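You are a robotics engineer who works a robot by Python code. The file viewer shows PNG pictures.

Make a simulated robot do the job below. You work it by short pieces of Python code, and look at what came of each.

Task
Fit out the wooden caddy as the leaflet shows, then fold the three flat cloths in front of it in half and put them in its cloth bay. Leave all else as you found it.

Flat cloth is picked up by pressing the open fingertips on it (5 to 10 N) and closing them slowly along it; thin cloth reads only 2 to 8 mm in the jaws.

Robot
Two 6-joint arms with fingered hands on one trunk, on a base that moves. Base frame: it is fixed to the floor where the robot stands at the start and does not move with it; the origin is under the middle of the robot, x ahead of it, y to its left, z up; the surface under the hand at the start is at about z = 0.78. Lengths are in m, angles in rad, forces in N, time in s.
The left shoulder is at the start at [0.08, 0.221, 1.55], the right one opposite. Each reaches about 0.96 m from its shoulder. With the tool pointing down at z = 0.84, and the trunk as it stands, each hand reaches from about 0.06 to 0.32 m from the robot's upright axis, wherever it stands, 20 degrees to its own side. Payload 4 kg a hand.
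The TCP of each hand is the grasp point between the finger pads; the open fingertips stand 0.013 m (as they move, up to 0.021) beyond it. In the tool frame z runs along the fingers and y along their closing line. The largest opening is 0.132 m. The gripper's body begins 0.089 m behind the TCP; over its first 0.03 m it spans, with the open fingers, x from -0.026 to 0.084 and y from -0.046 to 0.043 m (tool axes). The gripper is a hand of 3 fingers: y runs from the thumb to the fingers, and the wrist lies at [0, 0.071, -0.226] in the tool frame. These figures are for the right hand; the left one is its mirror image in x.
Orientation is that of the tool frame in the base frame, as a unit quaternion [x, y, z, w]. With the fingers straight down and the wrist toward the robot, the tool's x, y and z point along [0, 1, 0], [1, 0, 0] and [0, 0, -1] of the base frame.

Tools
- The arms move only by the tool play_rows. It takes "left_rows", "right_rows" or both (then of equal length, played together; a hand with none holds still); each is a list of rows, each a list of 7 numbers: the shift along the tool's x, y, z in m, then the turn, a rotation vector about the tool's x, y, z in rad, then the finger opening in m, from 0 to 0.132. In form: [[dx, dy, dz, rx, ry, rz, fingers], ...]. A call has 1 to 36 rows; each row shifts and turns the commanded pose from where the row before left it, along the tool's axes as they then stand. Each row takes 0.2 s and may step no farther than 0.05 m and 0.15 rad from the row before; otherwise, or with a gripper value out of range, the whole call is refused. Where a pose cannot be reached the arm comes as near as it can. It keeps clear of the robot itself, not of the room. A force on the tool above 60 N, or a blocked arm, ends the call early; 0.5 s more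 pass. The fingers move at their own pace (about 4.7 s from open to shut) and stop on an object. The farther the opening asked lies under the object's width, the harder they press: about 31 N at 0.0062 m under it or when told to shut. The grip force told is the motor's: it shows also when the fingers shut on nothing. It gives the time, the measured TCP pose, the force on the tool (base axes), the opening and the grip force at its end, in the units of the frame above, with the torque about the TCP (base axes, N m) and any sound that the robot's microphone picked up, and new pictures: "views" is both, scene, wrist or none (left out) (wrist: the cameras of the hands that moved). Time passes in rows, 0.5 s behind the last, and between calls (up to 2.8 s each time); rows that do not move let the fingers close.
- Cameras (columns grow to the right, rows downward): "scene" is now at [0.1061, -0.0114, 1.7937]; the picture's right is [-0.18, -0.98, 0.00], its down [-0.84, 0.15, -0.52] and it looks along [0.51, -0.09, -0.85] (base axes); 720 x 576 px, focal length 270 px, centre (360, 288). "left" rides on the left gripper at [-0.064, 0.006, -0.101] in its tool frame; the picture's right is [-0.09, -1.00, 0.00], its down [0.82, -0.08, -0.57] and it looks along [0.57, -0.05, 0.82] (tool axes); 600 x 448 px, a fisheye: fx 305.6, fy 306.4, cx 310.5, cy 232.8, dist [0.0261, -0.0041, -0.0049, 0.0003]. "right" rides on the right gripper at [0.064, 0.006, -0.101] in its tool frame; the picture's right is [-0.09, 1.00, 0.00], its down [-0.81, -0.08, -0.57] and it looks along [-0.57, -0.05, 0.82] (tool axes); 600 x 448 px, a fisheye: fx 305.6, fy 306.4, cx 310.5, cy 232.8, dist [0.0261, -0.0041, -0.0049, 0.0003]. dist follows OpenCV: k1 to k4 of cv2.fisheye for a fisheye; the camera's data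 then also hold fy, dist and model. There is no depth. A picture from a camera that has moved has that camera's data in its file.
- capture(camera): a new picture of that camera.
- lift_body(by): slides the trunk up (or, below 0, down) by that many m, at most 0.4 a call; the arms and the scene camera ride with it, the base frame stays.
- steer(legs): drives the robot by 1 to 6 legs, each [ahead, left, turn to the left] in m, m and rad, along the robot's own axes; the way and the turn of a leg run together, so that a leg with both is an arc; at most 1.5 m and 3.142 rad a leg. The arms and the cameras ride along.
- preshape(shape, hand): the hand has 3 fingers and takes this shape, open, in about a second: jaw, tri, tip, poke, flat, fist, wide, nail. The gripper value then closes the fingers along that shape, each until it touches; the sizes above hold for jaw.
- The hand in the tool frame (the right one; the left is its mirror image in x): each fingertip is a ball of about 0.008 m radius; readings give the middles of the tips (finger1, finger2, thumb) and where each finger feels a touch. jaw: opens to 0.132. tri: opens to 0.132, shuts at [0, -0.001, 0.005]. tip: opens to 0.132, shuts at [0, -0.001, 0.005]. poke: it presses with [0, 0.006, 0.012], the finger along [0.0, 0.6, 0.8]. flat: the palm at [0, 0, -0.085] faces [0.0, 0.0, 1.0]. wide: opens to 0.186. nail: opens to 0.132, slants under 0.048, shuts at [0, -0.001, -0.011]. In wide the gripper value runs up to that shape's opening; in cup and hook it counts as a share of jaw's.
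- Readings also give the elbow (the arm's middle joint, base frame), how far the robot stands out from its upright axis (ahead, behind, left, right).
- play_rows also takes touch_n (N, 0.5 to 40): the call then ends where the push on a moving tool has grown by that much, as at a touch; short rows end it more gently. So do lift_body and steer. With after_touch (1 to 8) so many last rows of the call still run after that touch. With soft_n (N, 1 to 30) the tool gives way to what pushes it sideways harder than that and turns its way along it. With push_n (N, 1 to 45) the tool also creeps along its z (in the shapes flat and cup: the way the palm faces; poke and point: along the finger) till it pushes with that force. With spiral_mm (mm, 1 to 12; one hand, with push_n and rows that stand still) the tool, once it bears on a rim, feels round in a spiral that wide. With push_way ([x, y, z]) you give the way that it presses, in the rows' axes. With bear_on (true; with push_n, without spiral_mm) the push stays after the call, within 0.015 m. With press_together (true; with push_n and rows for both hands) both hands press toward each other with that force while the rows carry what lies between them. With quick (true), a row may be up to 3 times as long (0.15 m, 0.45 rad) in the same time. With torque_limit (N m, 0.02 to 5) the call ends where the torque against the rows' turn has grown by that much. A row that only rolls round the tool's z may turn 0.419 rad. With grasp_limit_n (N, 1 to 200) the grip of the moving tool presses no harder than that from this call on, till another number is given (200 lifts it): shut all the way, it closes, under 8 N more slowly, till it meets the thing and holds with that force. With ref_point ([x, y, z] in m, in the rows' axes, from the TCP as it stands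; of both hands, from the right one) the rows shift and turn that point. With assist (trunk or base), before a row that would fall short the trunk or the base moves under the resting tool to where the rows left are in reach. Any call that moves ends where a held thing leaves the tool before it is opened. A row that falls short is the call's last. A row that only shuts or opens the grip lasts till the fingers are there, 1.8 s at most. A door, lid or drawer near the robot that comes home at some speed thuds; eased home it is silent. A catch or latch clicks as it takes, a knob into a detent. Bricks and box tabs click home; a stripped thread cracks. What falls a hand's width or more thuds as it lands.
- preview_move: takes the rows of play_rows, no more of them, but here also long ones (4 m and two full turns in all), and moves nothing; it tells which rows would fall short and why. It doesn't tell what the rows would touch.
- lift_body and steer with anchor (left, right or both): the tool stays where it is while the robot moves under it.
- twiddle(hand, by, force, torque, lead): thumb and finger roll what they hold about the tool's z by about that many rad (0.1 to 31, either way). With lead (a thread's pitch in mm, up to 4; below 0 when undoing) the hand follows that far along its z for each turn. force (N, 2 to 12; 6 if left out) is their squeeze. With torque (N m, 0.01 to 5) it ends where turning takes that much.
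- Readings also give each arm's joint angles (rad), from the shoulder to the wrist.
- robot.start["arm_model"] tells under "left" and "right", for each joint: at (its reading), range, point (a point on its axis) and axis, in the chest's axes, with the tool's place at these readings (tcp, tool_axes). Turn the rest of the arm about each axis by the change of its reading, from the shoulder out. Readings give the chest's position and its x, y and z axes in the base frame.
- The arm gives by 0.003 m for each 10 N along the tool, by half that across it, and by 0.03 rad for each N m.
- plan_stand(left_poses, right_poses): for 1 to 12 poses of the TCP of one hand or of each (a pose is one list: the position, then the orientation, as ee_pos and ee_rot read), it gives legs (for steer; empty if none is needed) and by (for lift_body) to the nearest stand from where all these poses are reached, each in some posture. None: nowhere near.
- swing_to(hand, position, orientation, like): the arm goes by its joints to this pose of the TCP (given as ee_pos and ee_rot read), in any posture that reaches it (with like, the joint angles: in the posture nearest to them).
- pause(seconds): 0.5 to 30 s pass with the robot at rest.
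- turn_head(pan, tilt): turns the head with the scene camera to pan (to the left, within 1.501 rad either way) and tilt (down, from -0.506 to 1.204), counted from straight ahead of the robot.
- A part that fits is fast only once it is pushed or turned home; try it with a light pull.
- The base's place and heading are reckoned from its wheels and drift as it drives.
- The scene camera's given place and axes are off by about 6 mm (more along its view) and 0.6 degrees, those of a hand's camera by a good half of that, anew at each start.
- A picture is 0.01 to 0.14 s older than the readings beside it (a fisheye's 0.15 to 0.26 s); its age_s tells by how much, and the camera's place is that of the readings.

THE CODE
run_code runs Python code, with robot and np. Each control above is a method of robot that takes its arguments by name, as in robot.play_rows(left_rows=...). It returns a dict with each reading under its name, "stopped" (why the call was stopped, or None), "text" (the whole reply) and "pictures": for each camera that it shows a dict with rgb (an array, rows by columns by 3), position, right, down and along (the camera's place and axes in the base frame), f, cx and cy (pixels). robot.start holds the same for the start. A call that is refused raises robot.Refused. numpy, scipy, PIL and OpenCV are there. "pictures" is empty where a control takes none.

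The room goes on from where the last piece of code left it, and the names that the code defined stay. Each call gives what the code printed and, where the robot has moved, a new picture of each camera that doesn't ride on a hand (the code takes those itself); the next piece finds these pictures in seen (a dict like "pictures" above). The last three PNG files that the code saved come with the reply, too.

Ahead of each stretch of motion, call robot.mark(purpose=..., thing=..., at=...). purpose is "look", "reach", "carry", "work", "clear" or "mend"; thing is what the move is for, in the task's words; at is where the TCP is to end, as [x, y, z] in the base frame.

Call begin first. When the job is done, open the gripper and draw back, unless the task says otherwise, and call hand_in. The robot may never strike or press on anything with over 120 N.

Request:
begin()

```text
The code runs in /workdir/runs/start0.
clock: 0.0
left_ee_pos: [0.442, 0.594, 0.9484]
left_ee_rot: [0.707, 0.708, 0.0, -0.001]
left_force: [0.0, 0.0, 0.0]
left_torque: [0.0, 0.0, 0.0]
left_grip_width: 0.132
left_grasp_force: 0.1
left_shape: jaw
left_fingertips: [[-0.0119, 0.0743, 0.005], [0.0118, 0.0737, 0.0048], [0.0003, -0.0751, 0.0035]]
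left_joint angles: [0.714, 0.565, 0.0, 0.887, -0.475, -1.972, -0.782]
left_elbow: [0.256, 0.373, 1.254]
right_ee_pos: [0.6058, -0.309, 0.9495]
right_ee_rot: [0.708, 0.706, -0.002, -0.001]
right_force: [0.0, 0.0, 0.0]
right_torque: [0.0, 0.0, 0.0]
right_grip_width: 0.132
right_grasp_force: 0.0
right_shape: jaw
right_fingertips: [[0.0119, 0.0742, 0.0054], [-0.0121, 0.0744, 0.0046], [-0.0001, -0.0753, 0.0038]]
right_joint angles: [0.148, 0.723, 0.0, 0.609, -0.106, -2.023, -0.159]
right_elbow: [0.354, -0.262, 1.294]
trunk travel left (down, up): [-0.803, 0.037]
robot x, y, heading: [-0.0022, 0.0011, 0.001]
stands out: [0.74, 0.29, 0.65, 0.35]
chest position: [0.0049, 0.0012, 1.5503]
chest axes: [[1.0, 0.0, -0.0031], [0.0, 1.0, -0.0007], [0.0031, 0.0007, 1.0]]
head pan, tilt: [-0.18, 1.018]
at 0 s; pictures: scene
```

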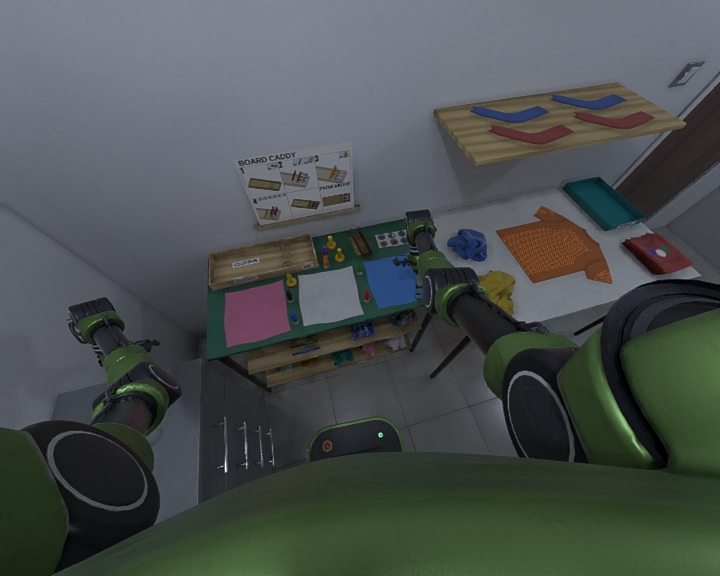

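```python
import numpy as np, cv2
from PIL import Image
print(robot.start.keys())
print(robot.start['text'] if 'text' in robot.start else '')
print(robot.start['arm_model'])
p=robot.capture(camera='scene')
print(p.keys())
s=p['pictures']['scene']
print({k:v for k,v in s.items() if k!='rgb'})
def crop(rgb,x0,y0,x1,y1,k,name):
    im=Image.fromarray(rgb).crop((x0,y0,x1,y1)).resize((int((x1-x0)*k),int((y1-y0)*k)),Image.LANCZOS); im.save(name)
crop(s['rgb'],225,135,375,235,8,'a.png')
crop(s['rgb'],195,210,445,365,5,'b.png')
r=robot.capture(camera='right')['pictures']['right']
l=robot.capture(camera='left')['pictures']['left']
Image.fromarray(np.hstack([l['rgb'],r['rgb']])).save('c.png')
```

```text
dict_keys(['stopped', 'text', 'clock', 'left_ee_pos', 'left_ee_rot', 'left_force', 'left_torque', 'left_grip_width', 'left_grasp_force', 'left_shape', 'left_fingertips', 'left_joint angles', 'left_elbow', 'right_ee_pos', 'right_ee_rot', 'right_force', 'right_torque', 'right_grip_width', 'right_grasp_force', 'right_shape', 'right_fingertips', 'right_joint angles', 'right_elbow', 'trunk travel left (down, up)', 'robot x, y, heading', 'stands out', 'chest position', 'chest axes', 'head pan, tilt', 'pictures', 'arm_model'])
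clock: 0.0
left_ee_pos: [0.442, 0.594, 0.9484]
left_ee_rot: [0.707, 0.708, 0.0, -0.001]
left_force: [0.0, 0.0, 0.0]
left_torque: [0.0, 0.0, 0.0]
left_grip_width: 0.132
left_grasp_force: 0.1
left_shape: jaw
left_fingertips: [[-0.0119, 0.0743, 0.005], [0.0118, 0.0737, 0.0048], [0.0003, -0.0751, 0.0035]]
left_joint angles: [0.714, 0.565, 0.0, 0.887, -0.475, -1.972, -0.782]
left_elbow: [0.256, 0.373, 1.254]
right_ee_pos: [0.6058, -0.309, 0.9495]
right_ee_rot: [0.708, 0.706, -0.002, -0.001]
right_force: [0.0, 0.0, 0.0]
right_torque: [0.0, 0.0, 0.0]
right_grip_width: 0.132
right_grasp_force: 0.0
right_shape: jaw
right_fingertips: [[0.0119, 0.0742, 0.0054], [-0.0121, 0.0744, 0.0046], [-0.0001, -0.0753, 0.0038]]
right_joint angles: [0.148, 0.723, 0.0, 0.609, -0.106, -2.023, -0.159]
right_elbow: [0.354, -0.262, 1.294]
trunk travel left (down, up): [-0.803, 0.037]
robot x, y, heading: [-0.0022, 0.0011, 0.001]
stands out: [0.74, 0.29, 0.65, 0.35]
chest position: [0.0049, 0.0012, 1.5503]
chest axes: [[1.0, 0.0, -0.0031], [0.0, 1.0, -0.0007], [0.0031, 0.0007, 1.0]]
head pan, tilt: [-0.18, 1.018]
{'left': {'at': [0.71419, 0.56549, 0.0, 0.88715, -0.47421, -1.97205, -0.78278], 'range': [[-1.8675, 1.8675], [-1.15192, 2.16421], [0.0, 0.0], [0.03491, 2.56563], [-2.86234, 2.86234], [-2.00713, 2.00713], [-3.00197, 3.00197]], 'point': [[0.0748, 0.2196, 0.1042], [0.0751, 0.2197, 0.0005], [0.121, 0.2592, -0.0943], [0.2521, 0.3725, -0.2951], [0.331, 0.4408, -0.3454], [0.5056, 0.5921, -0.3721], [0.4609, 0.5922, -0.426]], 'axis': [[-0.0031, -0.0007, 1.0], [0.655, -0.7556, 0.0015], [0.0, 0.0, 0.0], [0.655, -0.7556, 0.0015], [-0.7507, -0.6506, 0.1151], [0.5435, -0.7071, -0.4523], [0.639, -0.0009, 0.7692]], 'slides': [False, False, False, False, False, False, False], 'tcp': [0.436, 0.5925, -0.5981],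 'tool_axes': [[-0.0014, 1.0, 0.0024], [1.0, 0.0014, 0.005], [0.005, 0.0024, -1.0]]}, 'right': {'at': [0.14853, 0.72326, 0.0, 0.60964, -0.10577, -2.02353, -0.15917], 'range': [[-1.8675, 1.8675], [-1.15192, 2.16421], [0.0, 0.0], [0.03491, 2.56563], [-2.86234, 2.86234], [-2.00713, 2.00713], [-3.00197, 3.00197]], 'point': [[0.0748, -0.2221, 0.1038], [0.0751, -0.222, 0.0002], [0.149, -0.2329, -0.0839], [0.3495, -0.2628, -0.2549], [0.4461, -0.2771, -0.3173], [0.6698, -0.3105, -0.3714], [0.6249, -0.3105, -0.4252]], 'axis': [[0.0031, 0.0007, -1.0], [-0.148, -0.989, -0.0012], [0.0, 0.0, 0.0], [-0.148, -0.989, -0.0012], [0.9619, -0.1437, -0.2327], [-0.1229, -0.9872, 0.1015], [-0.6404, 0.0008, -0.768]], 'slides': [False, False, False, False, False, False, False], 'tcp': [0.5998, -0.3105, -0.5973], 'tool_axes': [[0.0013, 1.0, 0.0], [1.0, -0.0013, 0.0031], [0.0031, 0.0, -1.0]]}}
dict_keys(['stopped', 'text', 'taken', 'pictures'])
{'position': array([ 0.1061, -0.0114,  1.7937]), 'right': array([-0.178 , -0.984 ,  0.0013]), 'down': array([-0.8389,  0.151 , -0.523 ]), 'along': array([ 0.5144, -0.0942, -0.8524]), 'f': 270.3, 'cx': 360.0, 'cy': 288.0, 'age_s': 0.095}
at 0 s; pictures: a.png, b.png, c.png
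```

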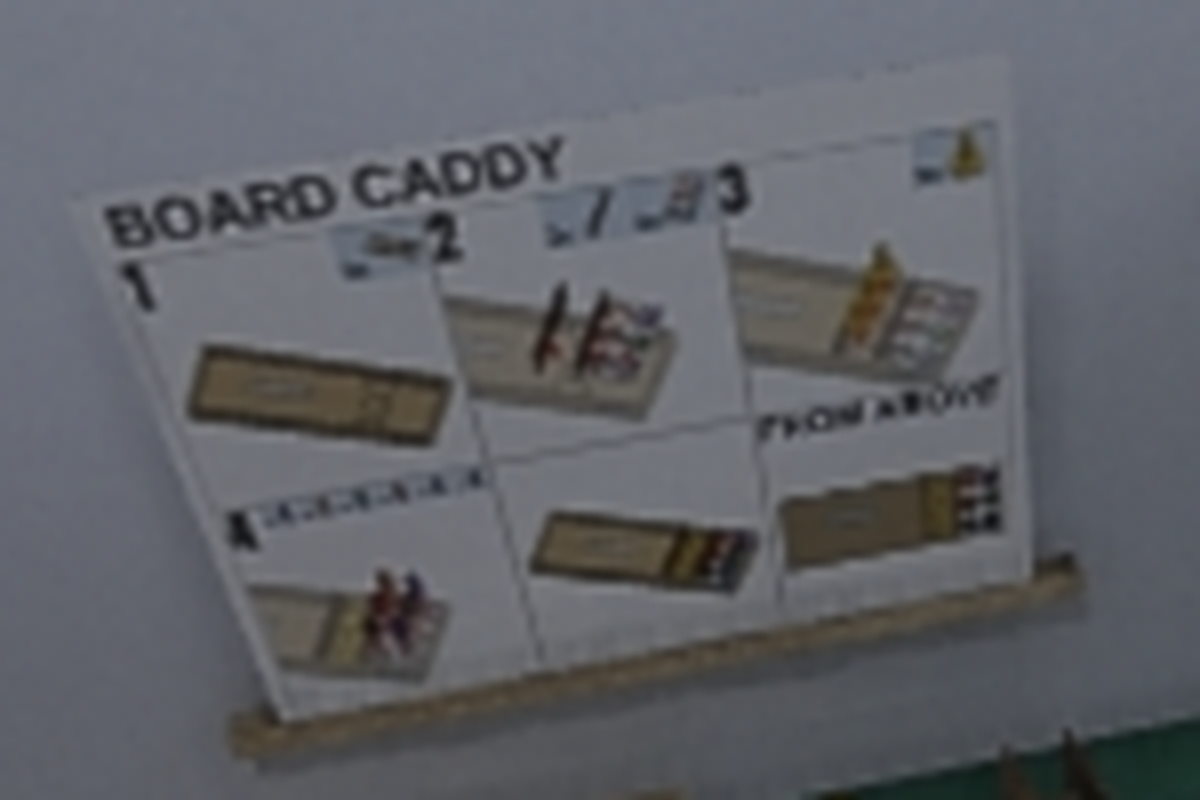

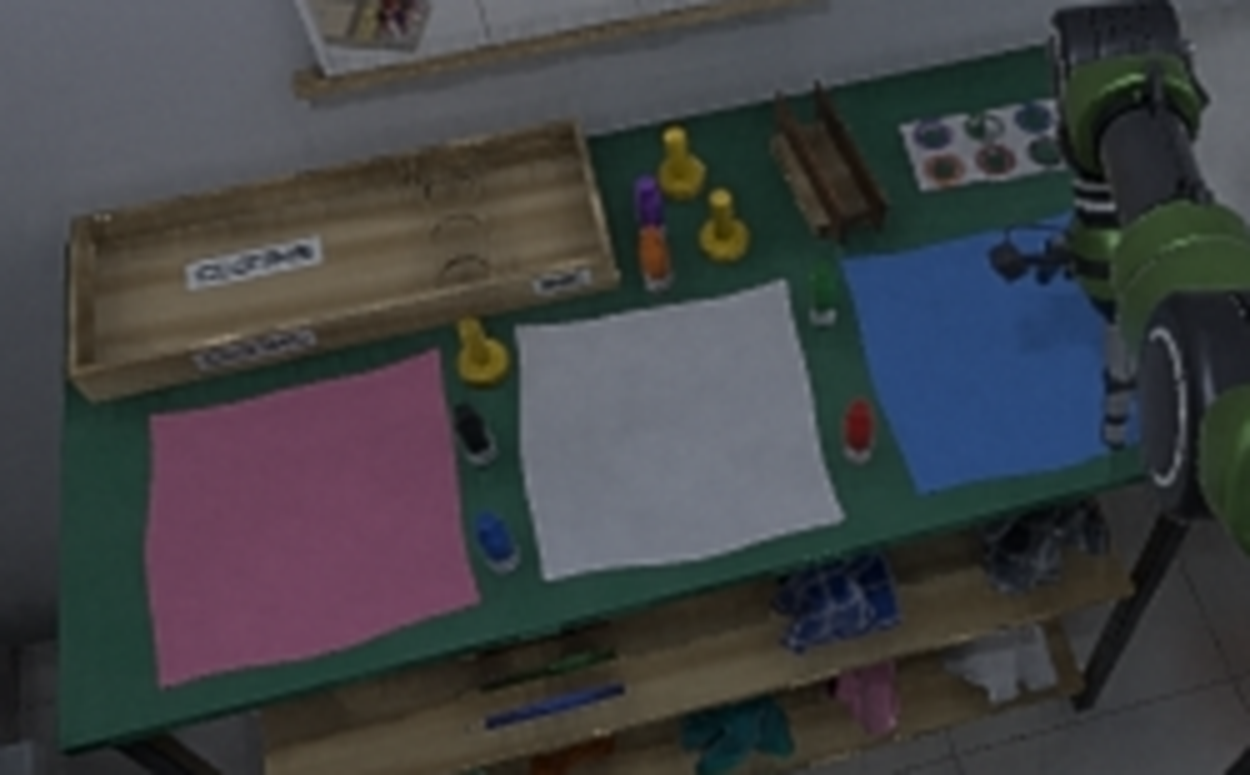

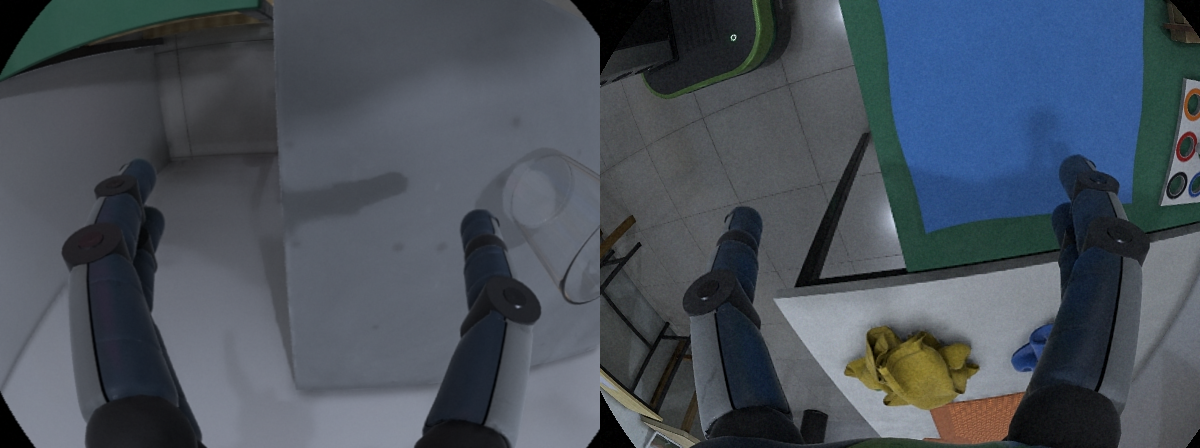

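```python
from scipy.spatial.transform import Rotation as R
FK=np.array([0.0261,-0.0041,-0.0049,0.0003])
def cap(cam,n=1):
    ps=[robot.capture(camera=cam)['pictures'][cam] for i in range(n)]
    p=dict(ps[-1]); p['rgb']=np.mean([q['rgb'].astype(float) for q in ps],0).round().astype(np.uint8); return p
def proj(p,X):
    X=np.asarray(X,float); d=X-np.array(p['position'])
    x=d@np.array(p['right']); y=d@np.array(p['down']); z=d@np.array(p['along'])
    if 'dist' in p and p.get('dist') is not None:
        r=np.hypot(x,y)+1e-12; th=np.arctan2(r,z); k=p['dist']
        td=th*(1+k[0]*th**2+k[1]*th**4+k[2]*th**6+k[3]*th**8)
        return np.stack([p['cx']+p['f']*td*x/r,p['cy']+p['fy']*td*y/r],-1)
    return np.stack([p['cx']+p['f']*x/z,p['cy']+p['f']*y/z],-1)
def ray(p,u,v):
    if 'dist' in p and p.get('dist') is not None:
        a=(u-p['cx'])/p['f']; b=(v-p['cy'])/p['fy']; td=np.hypot(a,b)+1e-12; th=td;k=p['dist']
        for i in range(30): th=td/(1+k[0]*th**2+k[1]*th**4+k[2]*th**6+k[3]*th**8)
        c=np.array([np.sin(th)*a/td,np.sin(th)*b/td,np.cos(th)])
    else: c=np.array([(u-p['cx'])/p['f'],(v-p['cy'])/p['f'],1.])
    d=c[0]*np.array(p['right'])+c[1]*np.array(p['down'])+c[2]*np.array(p['along']); return d/np.linalg.norm(d)
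def bp(p,u,v,z):
    d=ray(p,u,v); o=np.array(p['position']); return o+d*(z-o[2])/d[2]
def tri(*obs):
    A=np.zeros((3,3));b=np.zeros(3)
    for p,u,v in obs:
        d=ray(p,u,v);M=np.eye(3)-np.outer(d,d);A+=M;b+=M@np.array(p['position'])
    X=np.linalg.solve(A,b); return X,[np.round(proj(p,X)-[u,v],1) for p,u,v in obs]
def ortho(p,x0,x1,y0,y1,z,res=0.001,name=None,grid=0.05,gain=1.0):
    xs=np.arange(x1,x0,-res); ys=np.arange(y1,y0,-res)
    Y,X=np.meshgrid(ys,xs); P=np.stack([X,Y,np.full_like(X,z)],-1)
    uv=proj(p,P).astype(np.float32)
    im=cv2.remap(p['rgb'],uv[...,0],uv[...,1],cv2.INTER_CUBIC)
    im=np.clip(im.astype(float)*gain,0,255).astype(np.uint8)
    if grid:
        for x in np.arange(np.ceil(x0/grid)*grid,x1,grid):
            r=int(round((x1-x)/res)); cv2.line(im,(0,r),(12,r),(255,255,0),1); cv2.putText(im,'%.2f'%x,(14,r+4),0,0.4,(255,255,0),1)
            for y in np.arange(np.ceil(y0/grid)*grid,y1,grid):
                c=int(round((y1-y)/res)); cv2.drawMarker(im,(c,r),(255,255,0),0,5,1)
        for y in np.arange(np.ceil(y0/grid)*grid,y1,grid):
            c=int(round((y1-y)/res)); cv2.putText(im,'%.2f'%y,(c-15,12),0,0.4,(255,255,0),1)
    if name: Image.fromarray(im).save(name)
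    return im
def crop(rgb,x0,y0,x1,y1,k,name=None,gain=1.0):
    im=Image.fromarray(np.clip(rgb*float(gain),0,255).astype(np.uint8)).crop((x0,y0,x1,y1)).resize((int((x1-x0)*k),int((y1-y0)*k)),Image.BICUBIC)
    if name: im.save(name)
    return np.array(im)
S0=cap('scene',16); R0=cap('right',4); L0=cap('left',4)
print({k:v for k,v in R0.items() if k!='rgb'})
ortho(S0,0.35,1.1,-0.6,0.65,0.78,0.001,'a.png',gain=1.6)
crop(S0['rgb'],225,135,375,235,8,'b.png',gain=1.7)
crop(S0['rgb'],0,0,720,576,2,'c.png',gain=1.5)
```

```text
{'position': array([ 0.6135, -0.2443,  1.0504]), 'right': array([ 0.9956, -0.0936, -0.0022]), 'down': array([-0.0752, -0.8137,  0.5764]), 'along': array([-0.0558, -0.5737, -0.8171]), 'f': 305.6, 'cx': 310.5, 'cy': 232.8, 'fy': 306.4, 'dist': array([ 0.0261, -0.0041, -0.0049,  0.0003]), 'model': 'fisheye', 'age_s': 0.166}
at 0 s; pictures: a.png, b.png, c.png
```

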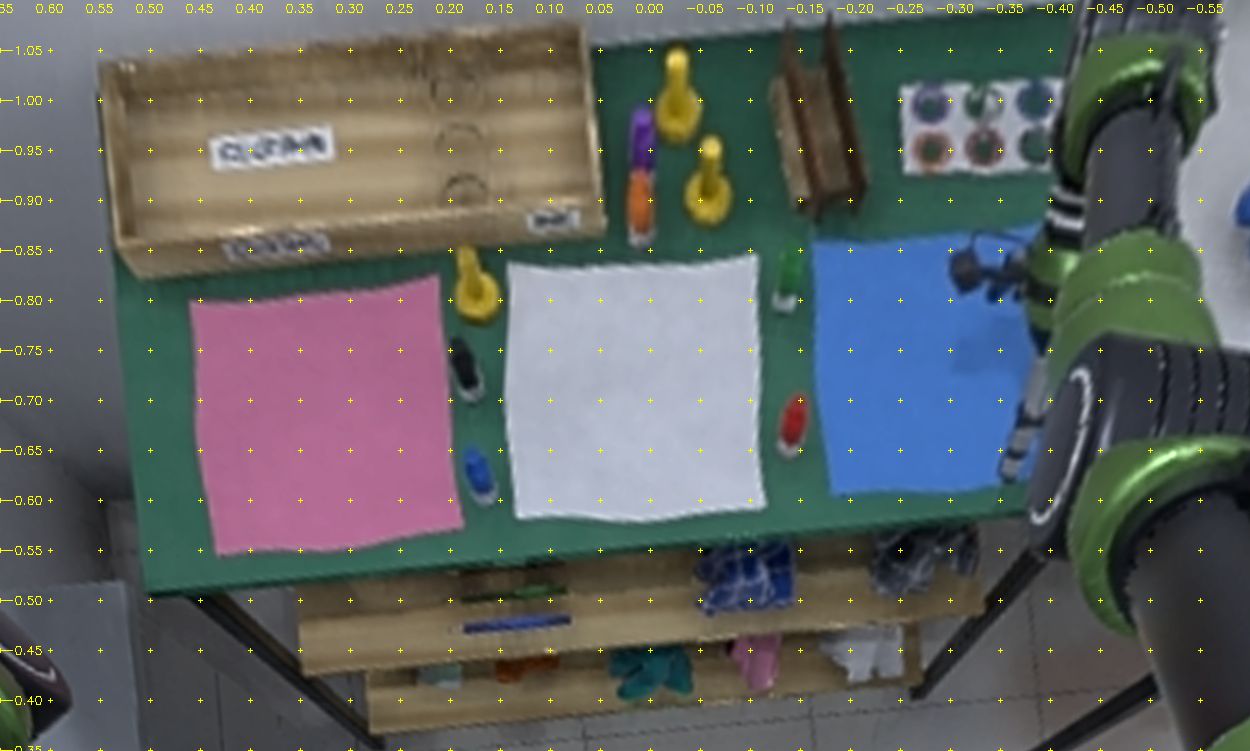

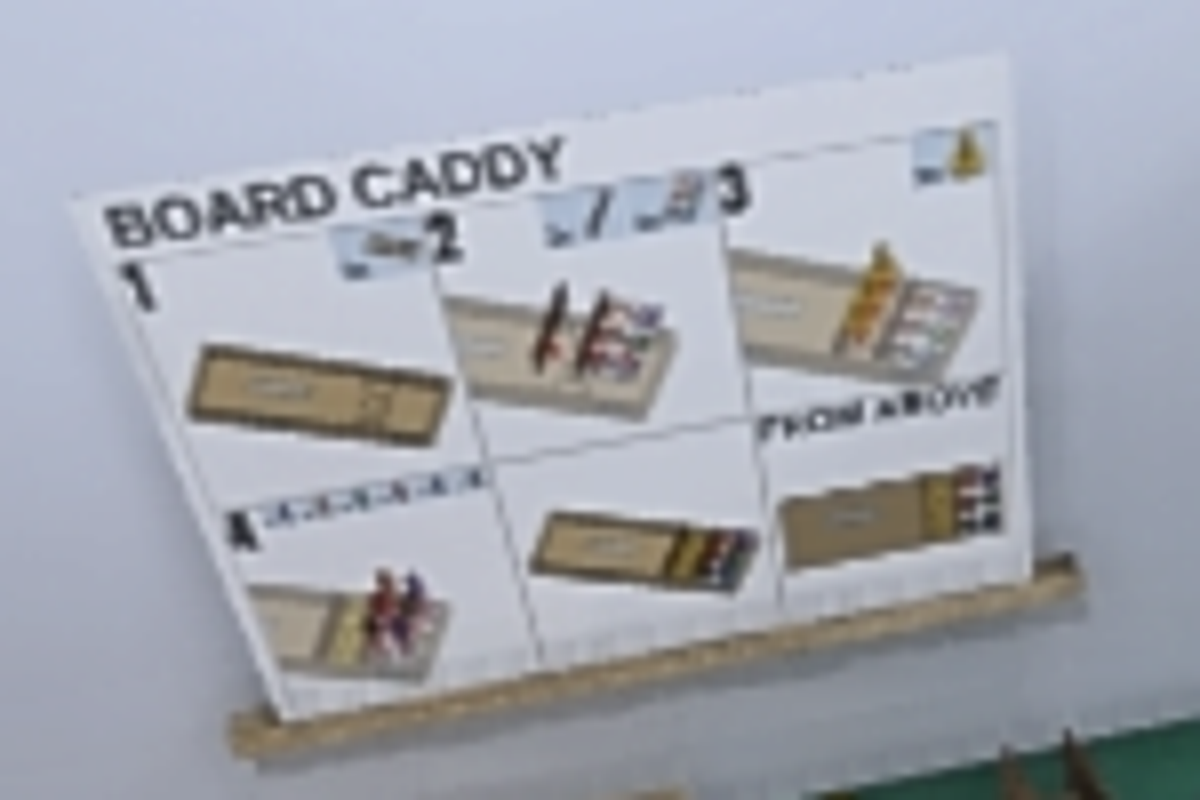

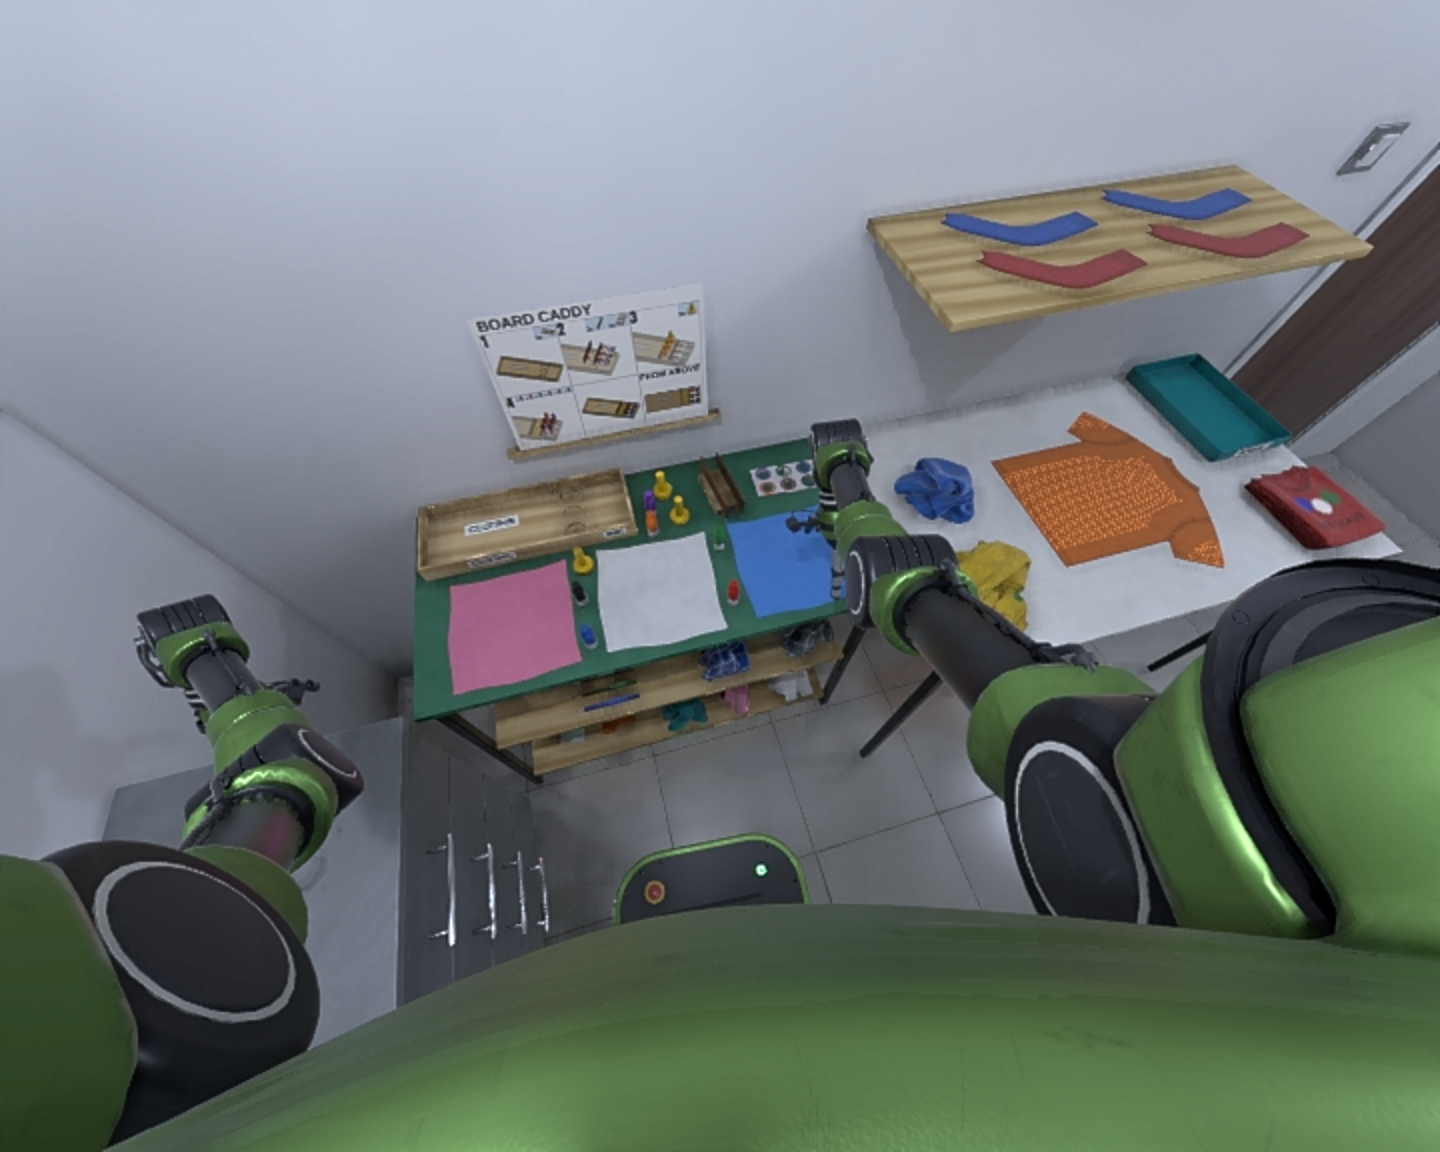

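```python
crop(R0['rgb'],0,0,600,448,2.2,'a.png',gain=1.5)
crop(S0['rgb'],310,215,440,325,10,'b.png',gain=1.7)
crop(L0['rgb'],0,0,600,448,2,'c.png',gain=1.5)
for uv in [(310,450),(330,424),(380,417),(402,440)]:
    print(uv,bp(S0,*uv,0.25),bp(S0,*uv,0.3),bp(S0,*uv,0.2))
```

```text
(310, 450) [0.16506974 0.2246634  0.25      ] [0.16315973 0.21701738 0.3       ] [0.16697975 0.23230943 0.2       ]
(330, 424) [0.26116027 0.11449205 0.25      ] [0.25613791 0.11041444 0.3       ] [0.26618263 0.11856966 0.2       ]
(380, 417) [ 0.24740778 -0.14441016  0.25      ] [ 0.24283086 -0.140102    0.3       ] [ 0.2519847  -0.14871832  0.2       ]
(402, 440) [ 0.12629531 -0.22980951  0.25      ] [ 0.12564119 -0.22273529  0.3       ] [ 0.12694943 -0.23688374  0.2       ]
at 0 s; pictures: a.png, b.png, c.png
```

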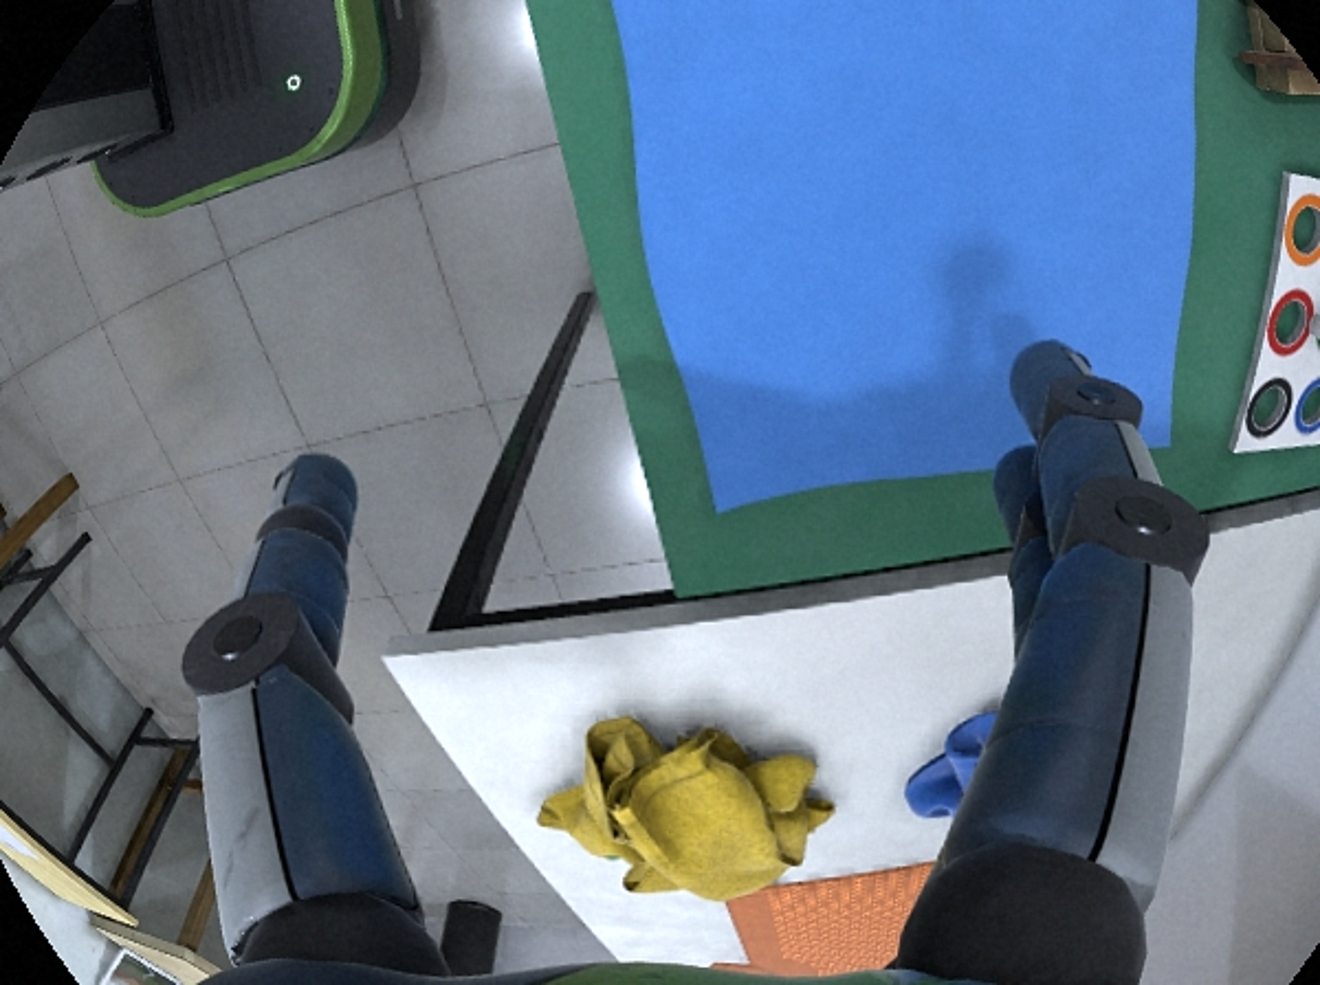

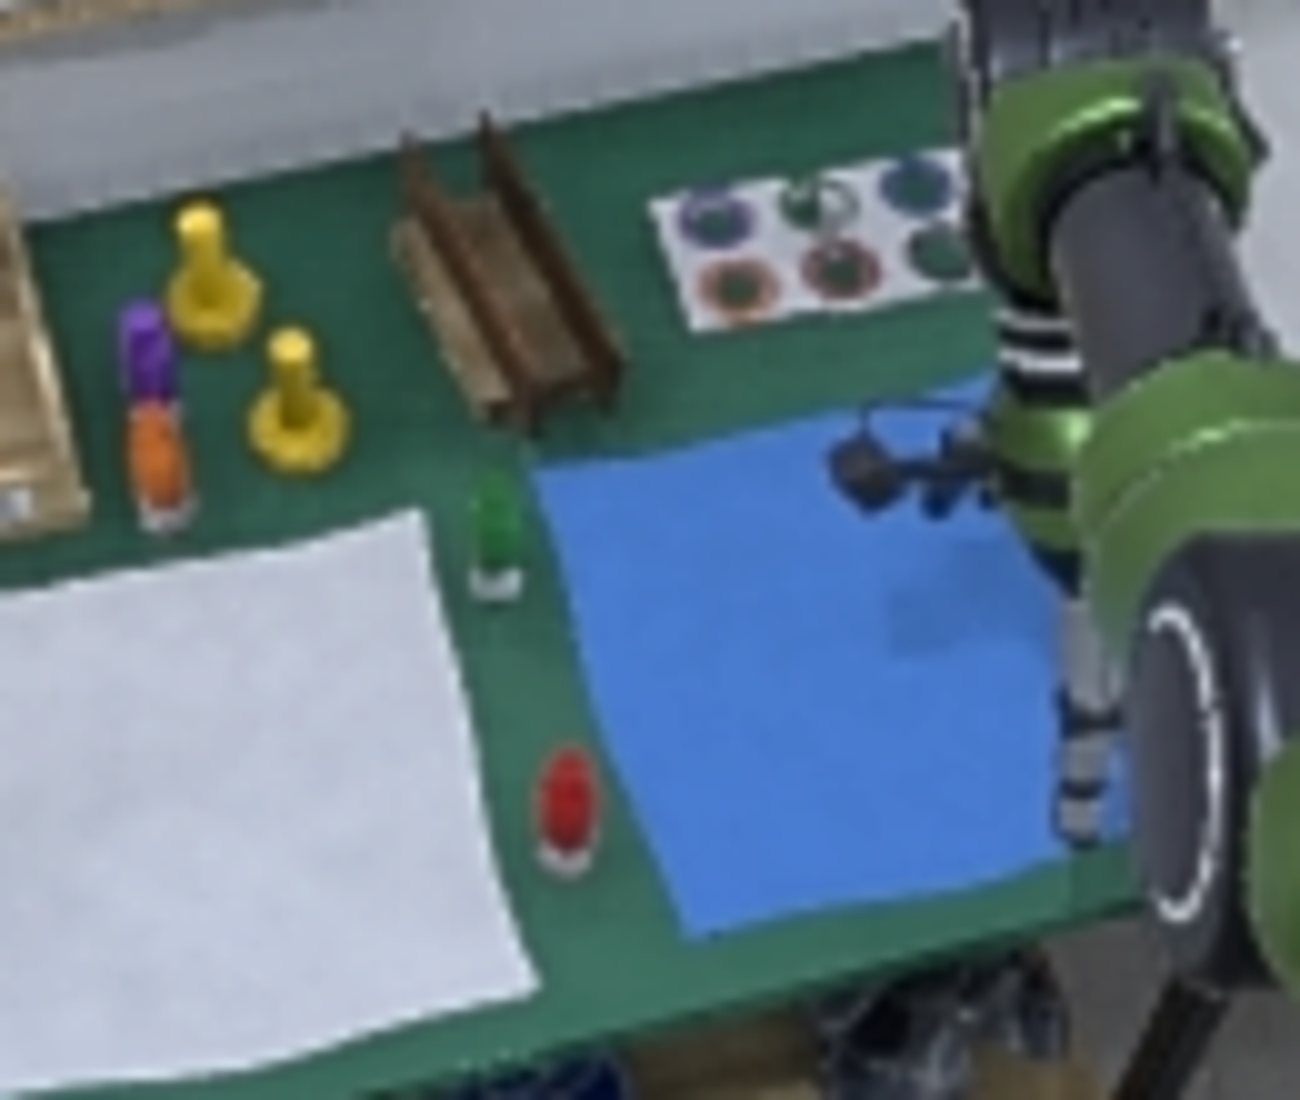

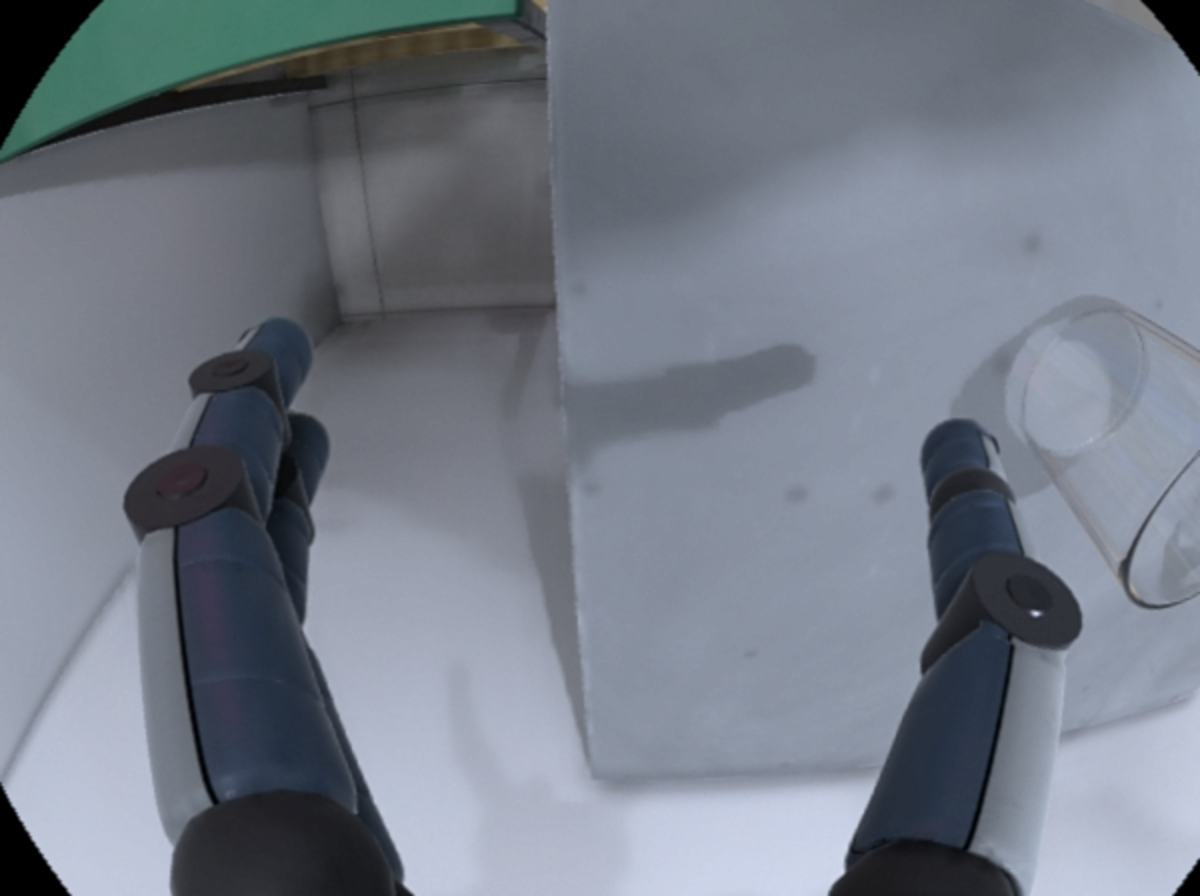

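```python
print(tri((R0,1285/2.2,173/2.2),(S0,379.3,248.1)))
print(tri((R0,1305/2.2,229/2.2),(S0,383.9,243.8)))
print(tri((R0,1290/2.2,323/2.2),(S0,394.2,241.9)))
for uv in [(717,513),(1170,445),(676,598),(530,0),(1232,452),(384,656)]:
    print(uv,bp(R0,uv[0]/2.2,uv[1]/2.2,0.78).round(3))
for uv in [(595,778),(548,20),(520,15),(1080,385)]:
    print('L',uv,bp(L0,uv[0]/2,uv[1]/2,0.78).round(3),bp(L0,uv[0]/2,uv[1]/2,0.85).round(3))
print('cab corner',tri((L0,595/2,778/2),(S0,117/2,788/2)))
print('table corner',tri((L0,520/2,15/2),(S0,415/2,718/2)))
AM=robot.start['arm_model']
def fk(side,q):
    m=AM[side]; Rm=np.eye(3); t=np.zeros(3); pts=[];axs=[]
    for i in range(7):
        a=np.array(m['axis'][i]); pt=np.array(m['point'][i])
        pts.append(Rm@pt+t); axs.append(Rm@a)
        if np.linalg.norm(a)<1e-6: continue
        Ri=R.from_rotvec(a/np.linalg.norm(a)*(q[i]-m['at'][i])).as_matrix()
        t=Rm@(pt-Ri@pt)+t; Rm=Rm@Ri
    T=np.array(m['tool_axes']).T
    u,_,vt=np.linalg.svd(T);T=u@vt
    return Rm@np.array(m['tcp'])+t,Rm@T,np.array(pts),np.array(axs)
def ik(side,p,Rt,q0,it=60):
    m=AM[side]; rg=np.array(m['range']); q=np.array(q0,float)
    for k in range(it):
        x,Rm,pts,axs=fk(side,q)
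        e=np.r_[p-x,0.3*R.from_matrix(Rt@Rm.T).as_rotvec()]
        if np.linalg.norm(e)<1e-5:break
        J=np.vstack([np.cross(axs,x-pts).T,0.3*axs.T])
        dq=J.T@np.linalg.solve(J@J.T+1e-4*np.eye(6),e)
        n=np.abs(dq).max()
        if n>0.4:dq*=0.4/n
        q=np.clip(q+dq,rg[:,0],rg[:,1])
    return q,np.linalg.norm(e)
def Rdown(yaw,tilt=0,roll=0):
    # yaw: heading of tool y in the base frame; tilt>0: fingers lean toward tool +y
    y=np.array([np.cos(yaw),np.sin(yaw),0]);z=np.array([0,0,-1.]);x=np.cross(y,z)
    return np.stack([x,y,z],1)@R.from_rotvec([-tilt,0,0]).as_matrix()@R.from_rotvec([0,roll,0]).as_matrix()
print(Rdown(0))
for s in ['left','right']:
    print(fk(s,np.zeros(7))[0],fk(s,np.zeros(7))[1].round(2),fk(s,np.zeros(7))[2].round(3),fk(s,np.zeros(7))[3].round(2))
```

```text
(array([ 0.95401524, -0.26313946,  0.74024382]), [array([1.1, 1.7]), array([-0.3,  0.4])])
(array([ 0.97848758, -0.29307269,  0.74081733]), [array([0.3, 0.8]), array([-0.2,  0.1])])
(array([ 0.98484164, -0.35197721,  0.73800215]), [array([ 0.2, -1.6]), array([ 0.4, -0.1])])
(717, 513) [ 0.612 -0.436  0.78 ]
(1170, 445) [ 0.864 -0.414  0.78 ]
(676, 598) [ 0.586 -0.491  0.78 ]
(530, 0) [ 0.56  -0.199  0.78 ]
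(1232, 452) [ 0.917 -0.421  0.78 ]
(384, 656) [ 0.395 -0.528  0.78 ]
L (595, 778) [0.42  1.088 0.78 ] [0.427 0.944 0.85 ]
L (548, 20) [0.48  0.503 0.78 ] [0.471 0.51  0.85 ]
L (520, 15) [0.491 0.501 0.78 ] [0.48  0.509 0.85 ]
L (1080, 385) [0.163 0.635 0.78 ] [0.236 0.608 0.85 ]
cab corner (array([0.43385082, 0.90689754, 0.87257914]), [array([-3.9,  3.1]), array([1.3, 1.7])])
table corner (array([0.49807687, 0.49907783, 0.78814815]), [array([-9.8, -3.9]), array([-0.8,  2.3])])
[[ 0.  1.  0.]
 [ 1.  0.  0.]
 [ 0.  0. -1.]]
[ 0.16901388  0.22029854 -0.93453465] [[ 0.    0.76  0.65]
 [ 1.   -0.    0.  ]
 [ 0.    0.65 -0.76]] [[ 0.075  0.22   0.104]
 [ 0.075  0.22   0.001]
 [ 0.075  0.22  -0.112]
 [ 0.114  0.22  -0.374]
 [ 0.077  0.22  -0.484]
 [ 0.077  0.22  -0.717]
 [ 0.078  0.22  -0.787]] [[-0. -0.  1.]
 [ 0. -1. -0.]
 [ 0.  0.  0.]
 [ 0. -1. -0.]
 [-0. -0.  1.]
 [-0. -1. -0.]
 [-0. -0.  1.]]
[ 0.16904308 -0.2213525  -0.93483821] [[ 0.    0.76  0.65]
 [ 1.   -0.    0.  ]
 [ 0.    0.65 -0.76]] [[ 0.075 -0.222  0.104]
 [ 0.075 -0.222  0.   ]
 [ 0.075 -0.222 -0.112]
 [ 0.114 -0.222 -0.375]
 [ 0.077 -0.222 -0.484]
 [ 0.077 -0.221 -0.717]
 [ 0.078 -0.221 -0.787]] [[ 0.  0. -1.]
 [-0. -1. -0.]
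 [ 0.  0.  0.]
 [-0. -1. -0.]
 [ 0.  0. -1.]
 [ 0. -1. -0.]
 [ 0.  0. -1.]]
at 0 s; pictures: none, as the robot has not moved
```

```python
ims=[]
for z in [0.72,0.74,0.76,0.78]:
    a=ortho(S0,0.5,1.1,-0.55,-0.1,z,0.0015,gain=1.6,grid=0); b=ortho(R0,0.5,1.1,-0.55,-0.1,z,0.0015,gain=1.5,grid=0)
    ims.append(np.vstack([b,(a//2+b//2)]))
Image.fromarray(np.hstack(ims)).save('a.png')
for z in [0.72,0.73,0.74,0.76,0.78]:
    print(z,'edge R',[bp(R0,u/2.2,v/2.2,z).round(3)[:2] for u,v in [(530,0),(590,270),(676,598)]],'S',[bp(S0,u,v,z).round(3)[:2] for u,v in [(207.5,359),(391.5,310.2),(423,305)]],'L',bp(L0,520/2,15/2,z).round(3))
```

```text
0.72 edge R [array([ 0.549, -0.189]), array([ 0.559, -0.325]), array([ 0.58 , -0.545])] S [array([0.534, 0.531]), array([ 0.616, -0.247]), array([ 0.616, -0.392])] L [0.501 0.495 0.72 ]
0.73 edge R [array([ 0.551, -0.191]), array([ 0.56 , -0.323]), array([ 0.581, -0.536])] S [array([0.53 , 0.526]), array([ 0.611, -0.245]), array([ 0.611, -0.389])] L [0.499 0.496 0.73 ]
0.74 edge R [array([ 0.552, -0.192]), array([ 0.562, -0.32 ]), array([ 0.582, -0.527])] S [array([0.526, 0.521]), array([ 0.606, -0.243]), array([ 0.606, -0.385])] L [0.498 0.497 0.74 ]
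0.76 edge R [array([ 0.556, -0.196]), array([ 0.565, -0.316]), array([ 0.584, -0.509])] S [array([0.518, 0.511]), array([ 0.597, -0.238]), array([ 0.597, -0.378])] L [0.495 0.499 0.76 ]
0.78 edge R [array([ 0.56 , -0.199]), array([ 0.569, -0.311]), array([ 0.586, -0.491])] S [array([0.51 , 0.501]), array([ 0.587, -0.234]), array([ 0.587, -0.371])] L [0.491 0.501 0.78 ]
at 0 s; pictures: a.png
```

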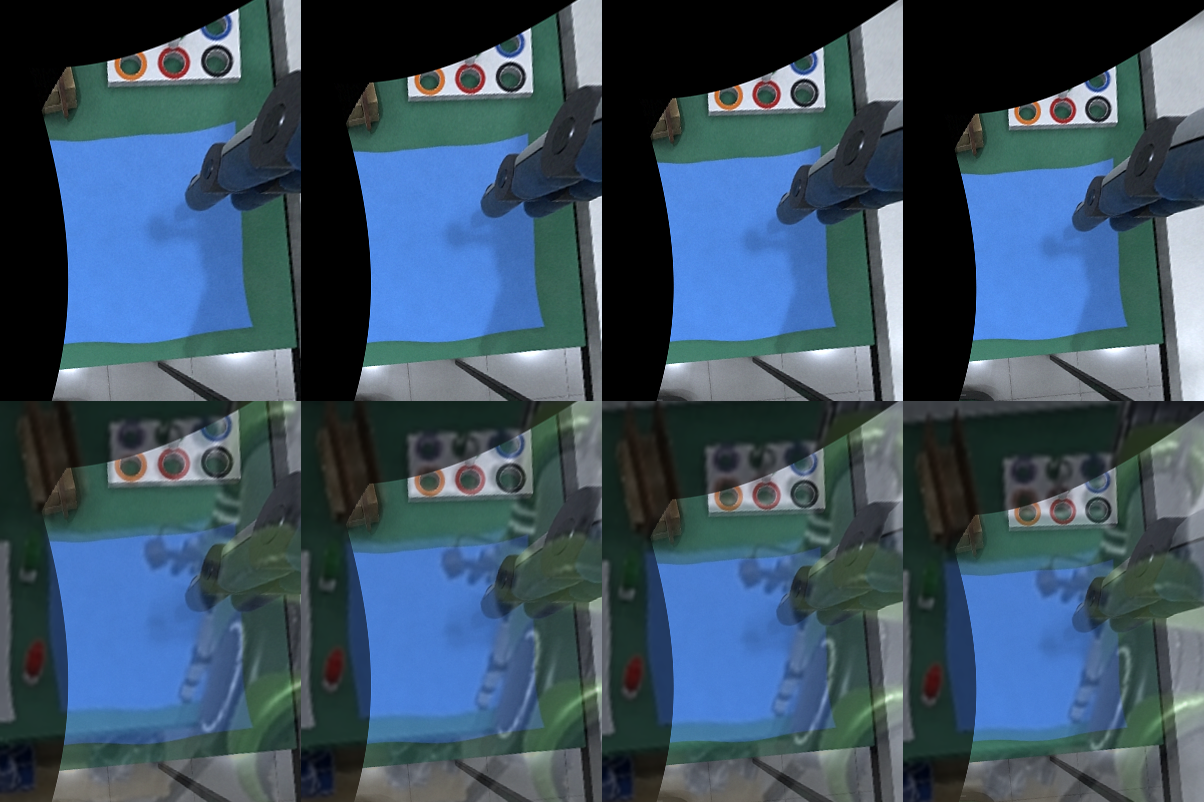

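```python
for uv in [(313,237.5),(404,219.3),(560,190)]: print('back edge',bp(S0,*uv,0.78).round(3))
a=bp(S0,313,237.5,0.78);b=bp(S0,404,219.3,0.78)
n=np.array([np.cos(0.088),np.sin(0.088),0]); dw=n@a+0.03
def onwall(p,u,v,d=dw):
    r=ray(p,u,v);o=np.array(p['position']);return o+r*(d-n@o)/(n@r)
print('wall d',dw)
sb=onwall(S0,434,110);print('shelf back',sb,'front',bp(S0,476,163,sb[2]),bp(S0,686,124,sb[2]))
for uv in [(234,160),(351,141.5),(354,208),(260,225)]: print('leaflet',onwall(S0,*uv,dw-0.02).round(3))
print('floor legs',bp(S0,270,391,0),bp(S0,411,351,0),bp(S0,431,378,0))
# reach map: max TCP x from axis at y offset from shoulder, for yaws
rng=np.random.default_rng(0)
def iks(side,p,Rt,n=8):
    rg=np.array(AM[side]['range']);out=[]
    for i in range(n):
        q0=np.array([0,0.9,0,0.8,rng.uniform(-2.8,2.8),rng.uniform(-1.8,1.8),rng.uniform(-3,3)])
        q,e=ik(side,p,Rt,q0,40)
        if e<1e-3 and not any(np.abs(q-o).max()<0.05 for o in out): out.append(q)
    return out
for yaw in [0,-np.pi/2,np.pi/2,np.pi,-3*np.pi/4]:
    for (x,y) in [(0.35,-0.2),(0.55,-0.2),(0.72,-0.2),(0.72,0.05)]:
        print(round(yaw,2),x,y,[q.round(2).tolist() for q in iks('right',np.array([x,y,0.83-1.2]),Rdown(yaw))])
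```

```text
back edge [1.049 0.054 0.78 ]
back edge [ 1.091 -0.424  0.78 ]
back edge [ 1.158 -1.355  0.78 ]
wall d 1.0795421647885781
shelf back [ 1.12565131 -0.47508376  1.28534604] front [ 0.79444862 -0.50003169  1.28534604] [ 0.87667546 -1.3192653   1.28534604]
leaflet [1.04  0.264 1.225]
leaflet [ 1.077 -0.154  1.227]
leaflet [ 1.078 -0.16   0.91 ]
leaflet [1.04  0.271 0.914]
floor legs [0.53912404 0.48466516 0.        ] [ 0.63145448 -0.46194822  0.        ] [ 0.43526871 -0.53995137  0.        ]
0 0.35 -0.2 []
0 0.55 -0.2 []
0 0.72 -0.2 []
0 0.72 0.05 []
-1.57 0.35 -0.2 []
-1.57 0.55 -0.2 []
-1.57 0.72 -0.2 [[0.08, 0.86, 0.0, 1.02, -2.41, 1.86, -1.42], [0.08, 0.86, 0.0, 1.02, 0.73, -1.86, 1.72]]
-1.57 0.72 0.05 [[-0.3, 0.98, 0.0, 0.79, -2.48, 1.54, -1.21], [-0.3, 0.98, 0.0, 0.79, 0.66, -1.54, 1.93]]
1.57 0.35 -0.2 []
1.57 0.55 -0.2 []
1.57 0.72 -0.2 [[-0.14, 0.88, 0.0, 0.99, 2.41, 1.89, 1.48], [-0.14, 0.88, 0.0, 0.99, -0.73, -1.89, -1.66]]
1.57 0.72 0.05 []
3.14 0.35 -0.2 []
3.14 0.55 -0.2 []
3.14 0.72 -0.2 []
3.14 0.72 0.05 [[-0.44, 0.82, 0.0, 1.1, 2.85, 1.29, 0.43], [-0.44, 0.82, 0.0, 1.1, -0.29, -1.29, -2.71]]
-2.36 0.35 -0.2 []
-2.36 0.55 -0.2 [[0.07, 0.3, 0.0, 2.01, 0.52, -1.78, 2.54], [0.07, 0.3, 0.0, 2.01, -2.63, 1.78, -0.6]]
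-2.36 0.72 -0.2 [[0.05, 0.7, 0.0, 1.32, -2.65, 1.52, -0.73]]
-2.36 0.72 0.05 [[-0.36, 0.82, 0.0, 1.1, 0.28, -1.28, 2.72], [-0.36, 0.82, 0.0, 1.1, -2.86, 1.28, -0.42]]
at 0 s; pictures: none, as the robot has not moved
```

```python
Z={s:fk(s,np.zeros(7)) for s in ['left','right']}
def aik(side,p,Rt,branch=-1):
    # analytic, chest frame; returns q and margin (min over limits, rad; <0 = out)
    x0,R0_,pts,axs=Z[side]; sg=1 if side=='left' else -1
    wl=R0_.T@(pts[5]-x0); w=p+Rt@wl
    d=w-pts[1]; yaw=np.arctan2(d[1],d[0]); r=np.hypot(d[0],d[1]); h=d[2]
    u=pts[3]-pts[1]; f=pts[5]-pts[3]; l1=np.hypot(u[0],u[2]); l2=np.hypot(f[0],f[2])
    a1=np.arctan2(u[0],-u[2]); a2=np.arctan2(f[0],-f[2]); D=np.hypot(r,h)
    c=(D*D-l1*l1-l2*l2)/(2*l1*l2)
    if c>0.995: return None,-(D-(l1+l2))*5-0.01
    e=np.arccos(max(c,-1)); ph=np.arctan2(r,-h)-np.arctan2(l2*np.sin(e),l1+l2*np.cos(e))
    q1=ph-a1; q3=e+a1-a2
    Rf=R.from_euler('z',yaw).as_matrix()@R.from_euler('y',-(q1+q3)).as_matrix()
    M=Rf.T@Rt@R0_.T
    a,b,c2=R.from_matrix(M).as_euler('ZYZ')   # b>=0 -> q5=-b
    if branch>0: a+=np.pi;c2+=np.pi;b=-b
    wr=lambda t:(t+np.pi)%(2*np.pi)-np.pi
    q=np.array([sg*yaw,q1,0,q3,sg*wr(a),-b,sg*wr(c2)])
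    rg=np.array(AM[side]['range']); m=np.minimum(q-rg[:,0],rg[:,1]-q); m[2]=9
    m[3]=min(m[3],e)
    return q,m.min()
print(aik('right',np.array(AM['right']['tcp']),np.array(AM['right']['tool_axes']).T),AM['right']['at'])
print(aik('left',np.array(AM['left']['tcp']),np.array(AM['left']['tool_axes']).T),AM['left']['at'])
import matplotlib; matplotlib.use('Agg'); import matplotlib.pyplot as plt
yaws=[0,-0.785,-1.57,-2.36,np.pi,2.36,1.57,0.785]; Hs=[1.45,1.35,1.25,1.15]
fig,ax=plt.subplots(len(Hs),len(yaws),figsize=(20,10))
xs=np.arange(0.25,0.9,0.03); ys=np.arange(0.45,-0.6,-0.04)
for i,H in enumerate(Hs):
    for j,yw in enumerate(yaws):
        Rt=Rdown(yw)
        M=np.array([[max(aik('right',np.array([x,y,0.82-H]),Rt,b)[1] for b in (-1,)) for y in ys] for x in xs])
        ax[i,j].imshow(np.where(M>0,M,np.nan),origin='lower',extent=[ys[0],ys[-1],xs[0],xs[-1]],vmin=0,vmax=0.5);ax[i,j].set_title('H %.2f yaw %.2f'%(H,yw));ax[i,j].grid()
plt.tight_layout();plt.savefig('a.png',dpi=80)
```

```text
(array([ 0.14771959,  0.72308451,  0.        ,  0.60972683, -0.10538126,
       -2.02349209, -0.15881083]), np.float64(-0.01636208578198861)) [0.14853, 0.72326, 0.0, 0.60964, -0.10577, -2.02353, -0.15917]
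(array([ 0.71325656,  0.56521582,  0.        ,  0.88713923, -0.47351556,
       -1.97244408, -0.7810987 ]), np.float64(0.03468592103451895)) [0.71419, 0.56549, 0.0, 0.88715, -0.47421, -1.97205, -0.78278]
Traceback (most recent call last):
  File "code7", line 24, in <module>
    import matplotlib; matplotlib.use('Agg'); import matplotlib.pyplot as plt
    ^^^^^^^^^^^^^^^^^
ModuleNotFoundError: No module named 'matplotlib'
at 0 s; pictures: none, as the robot has not moved
```

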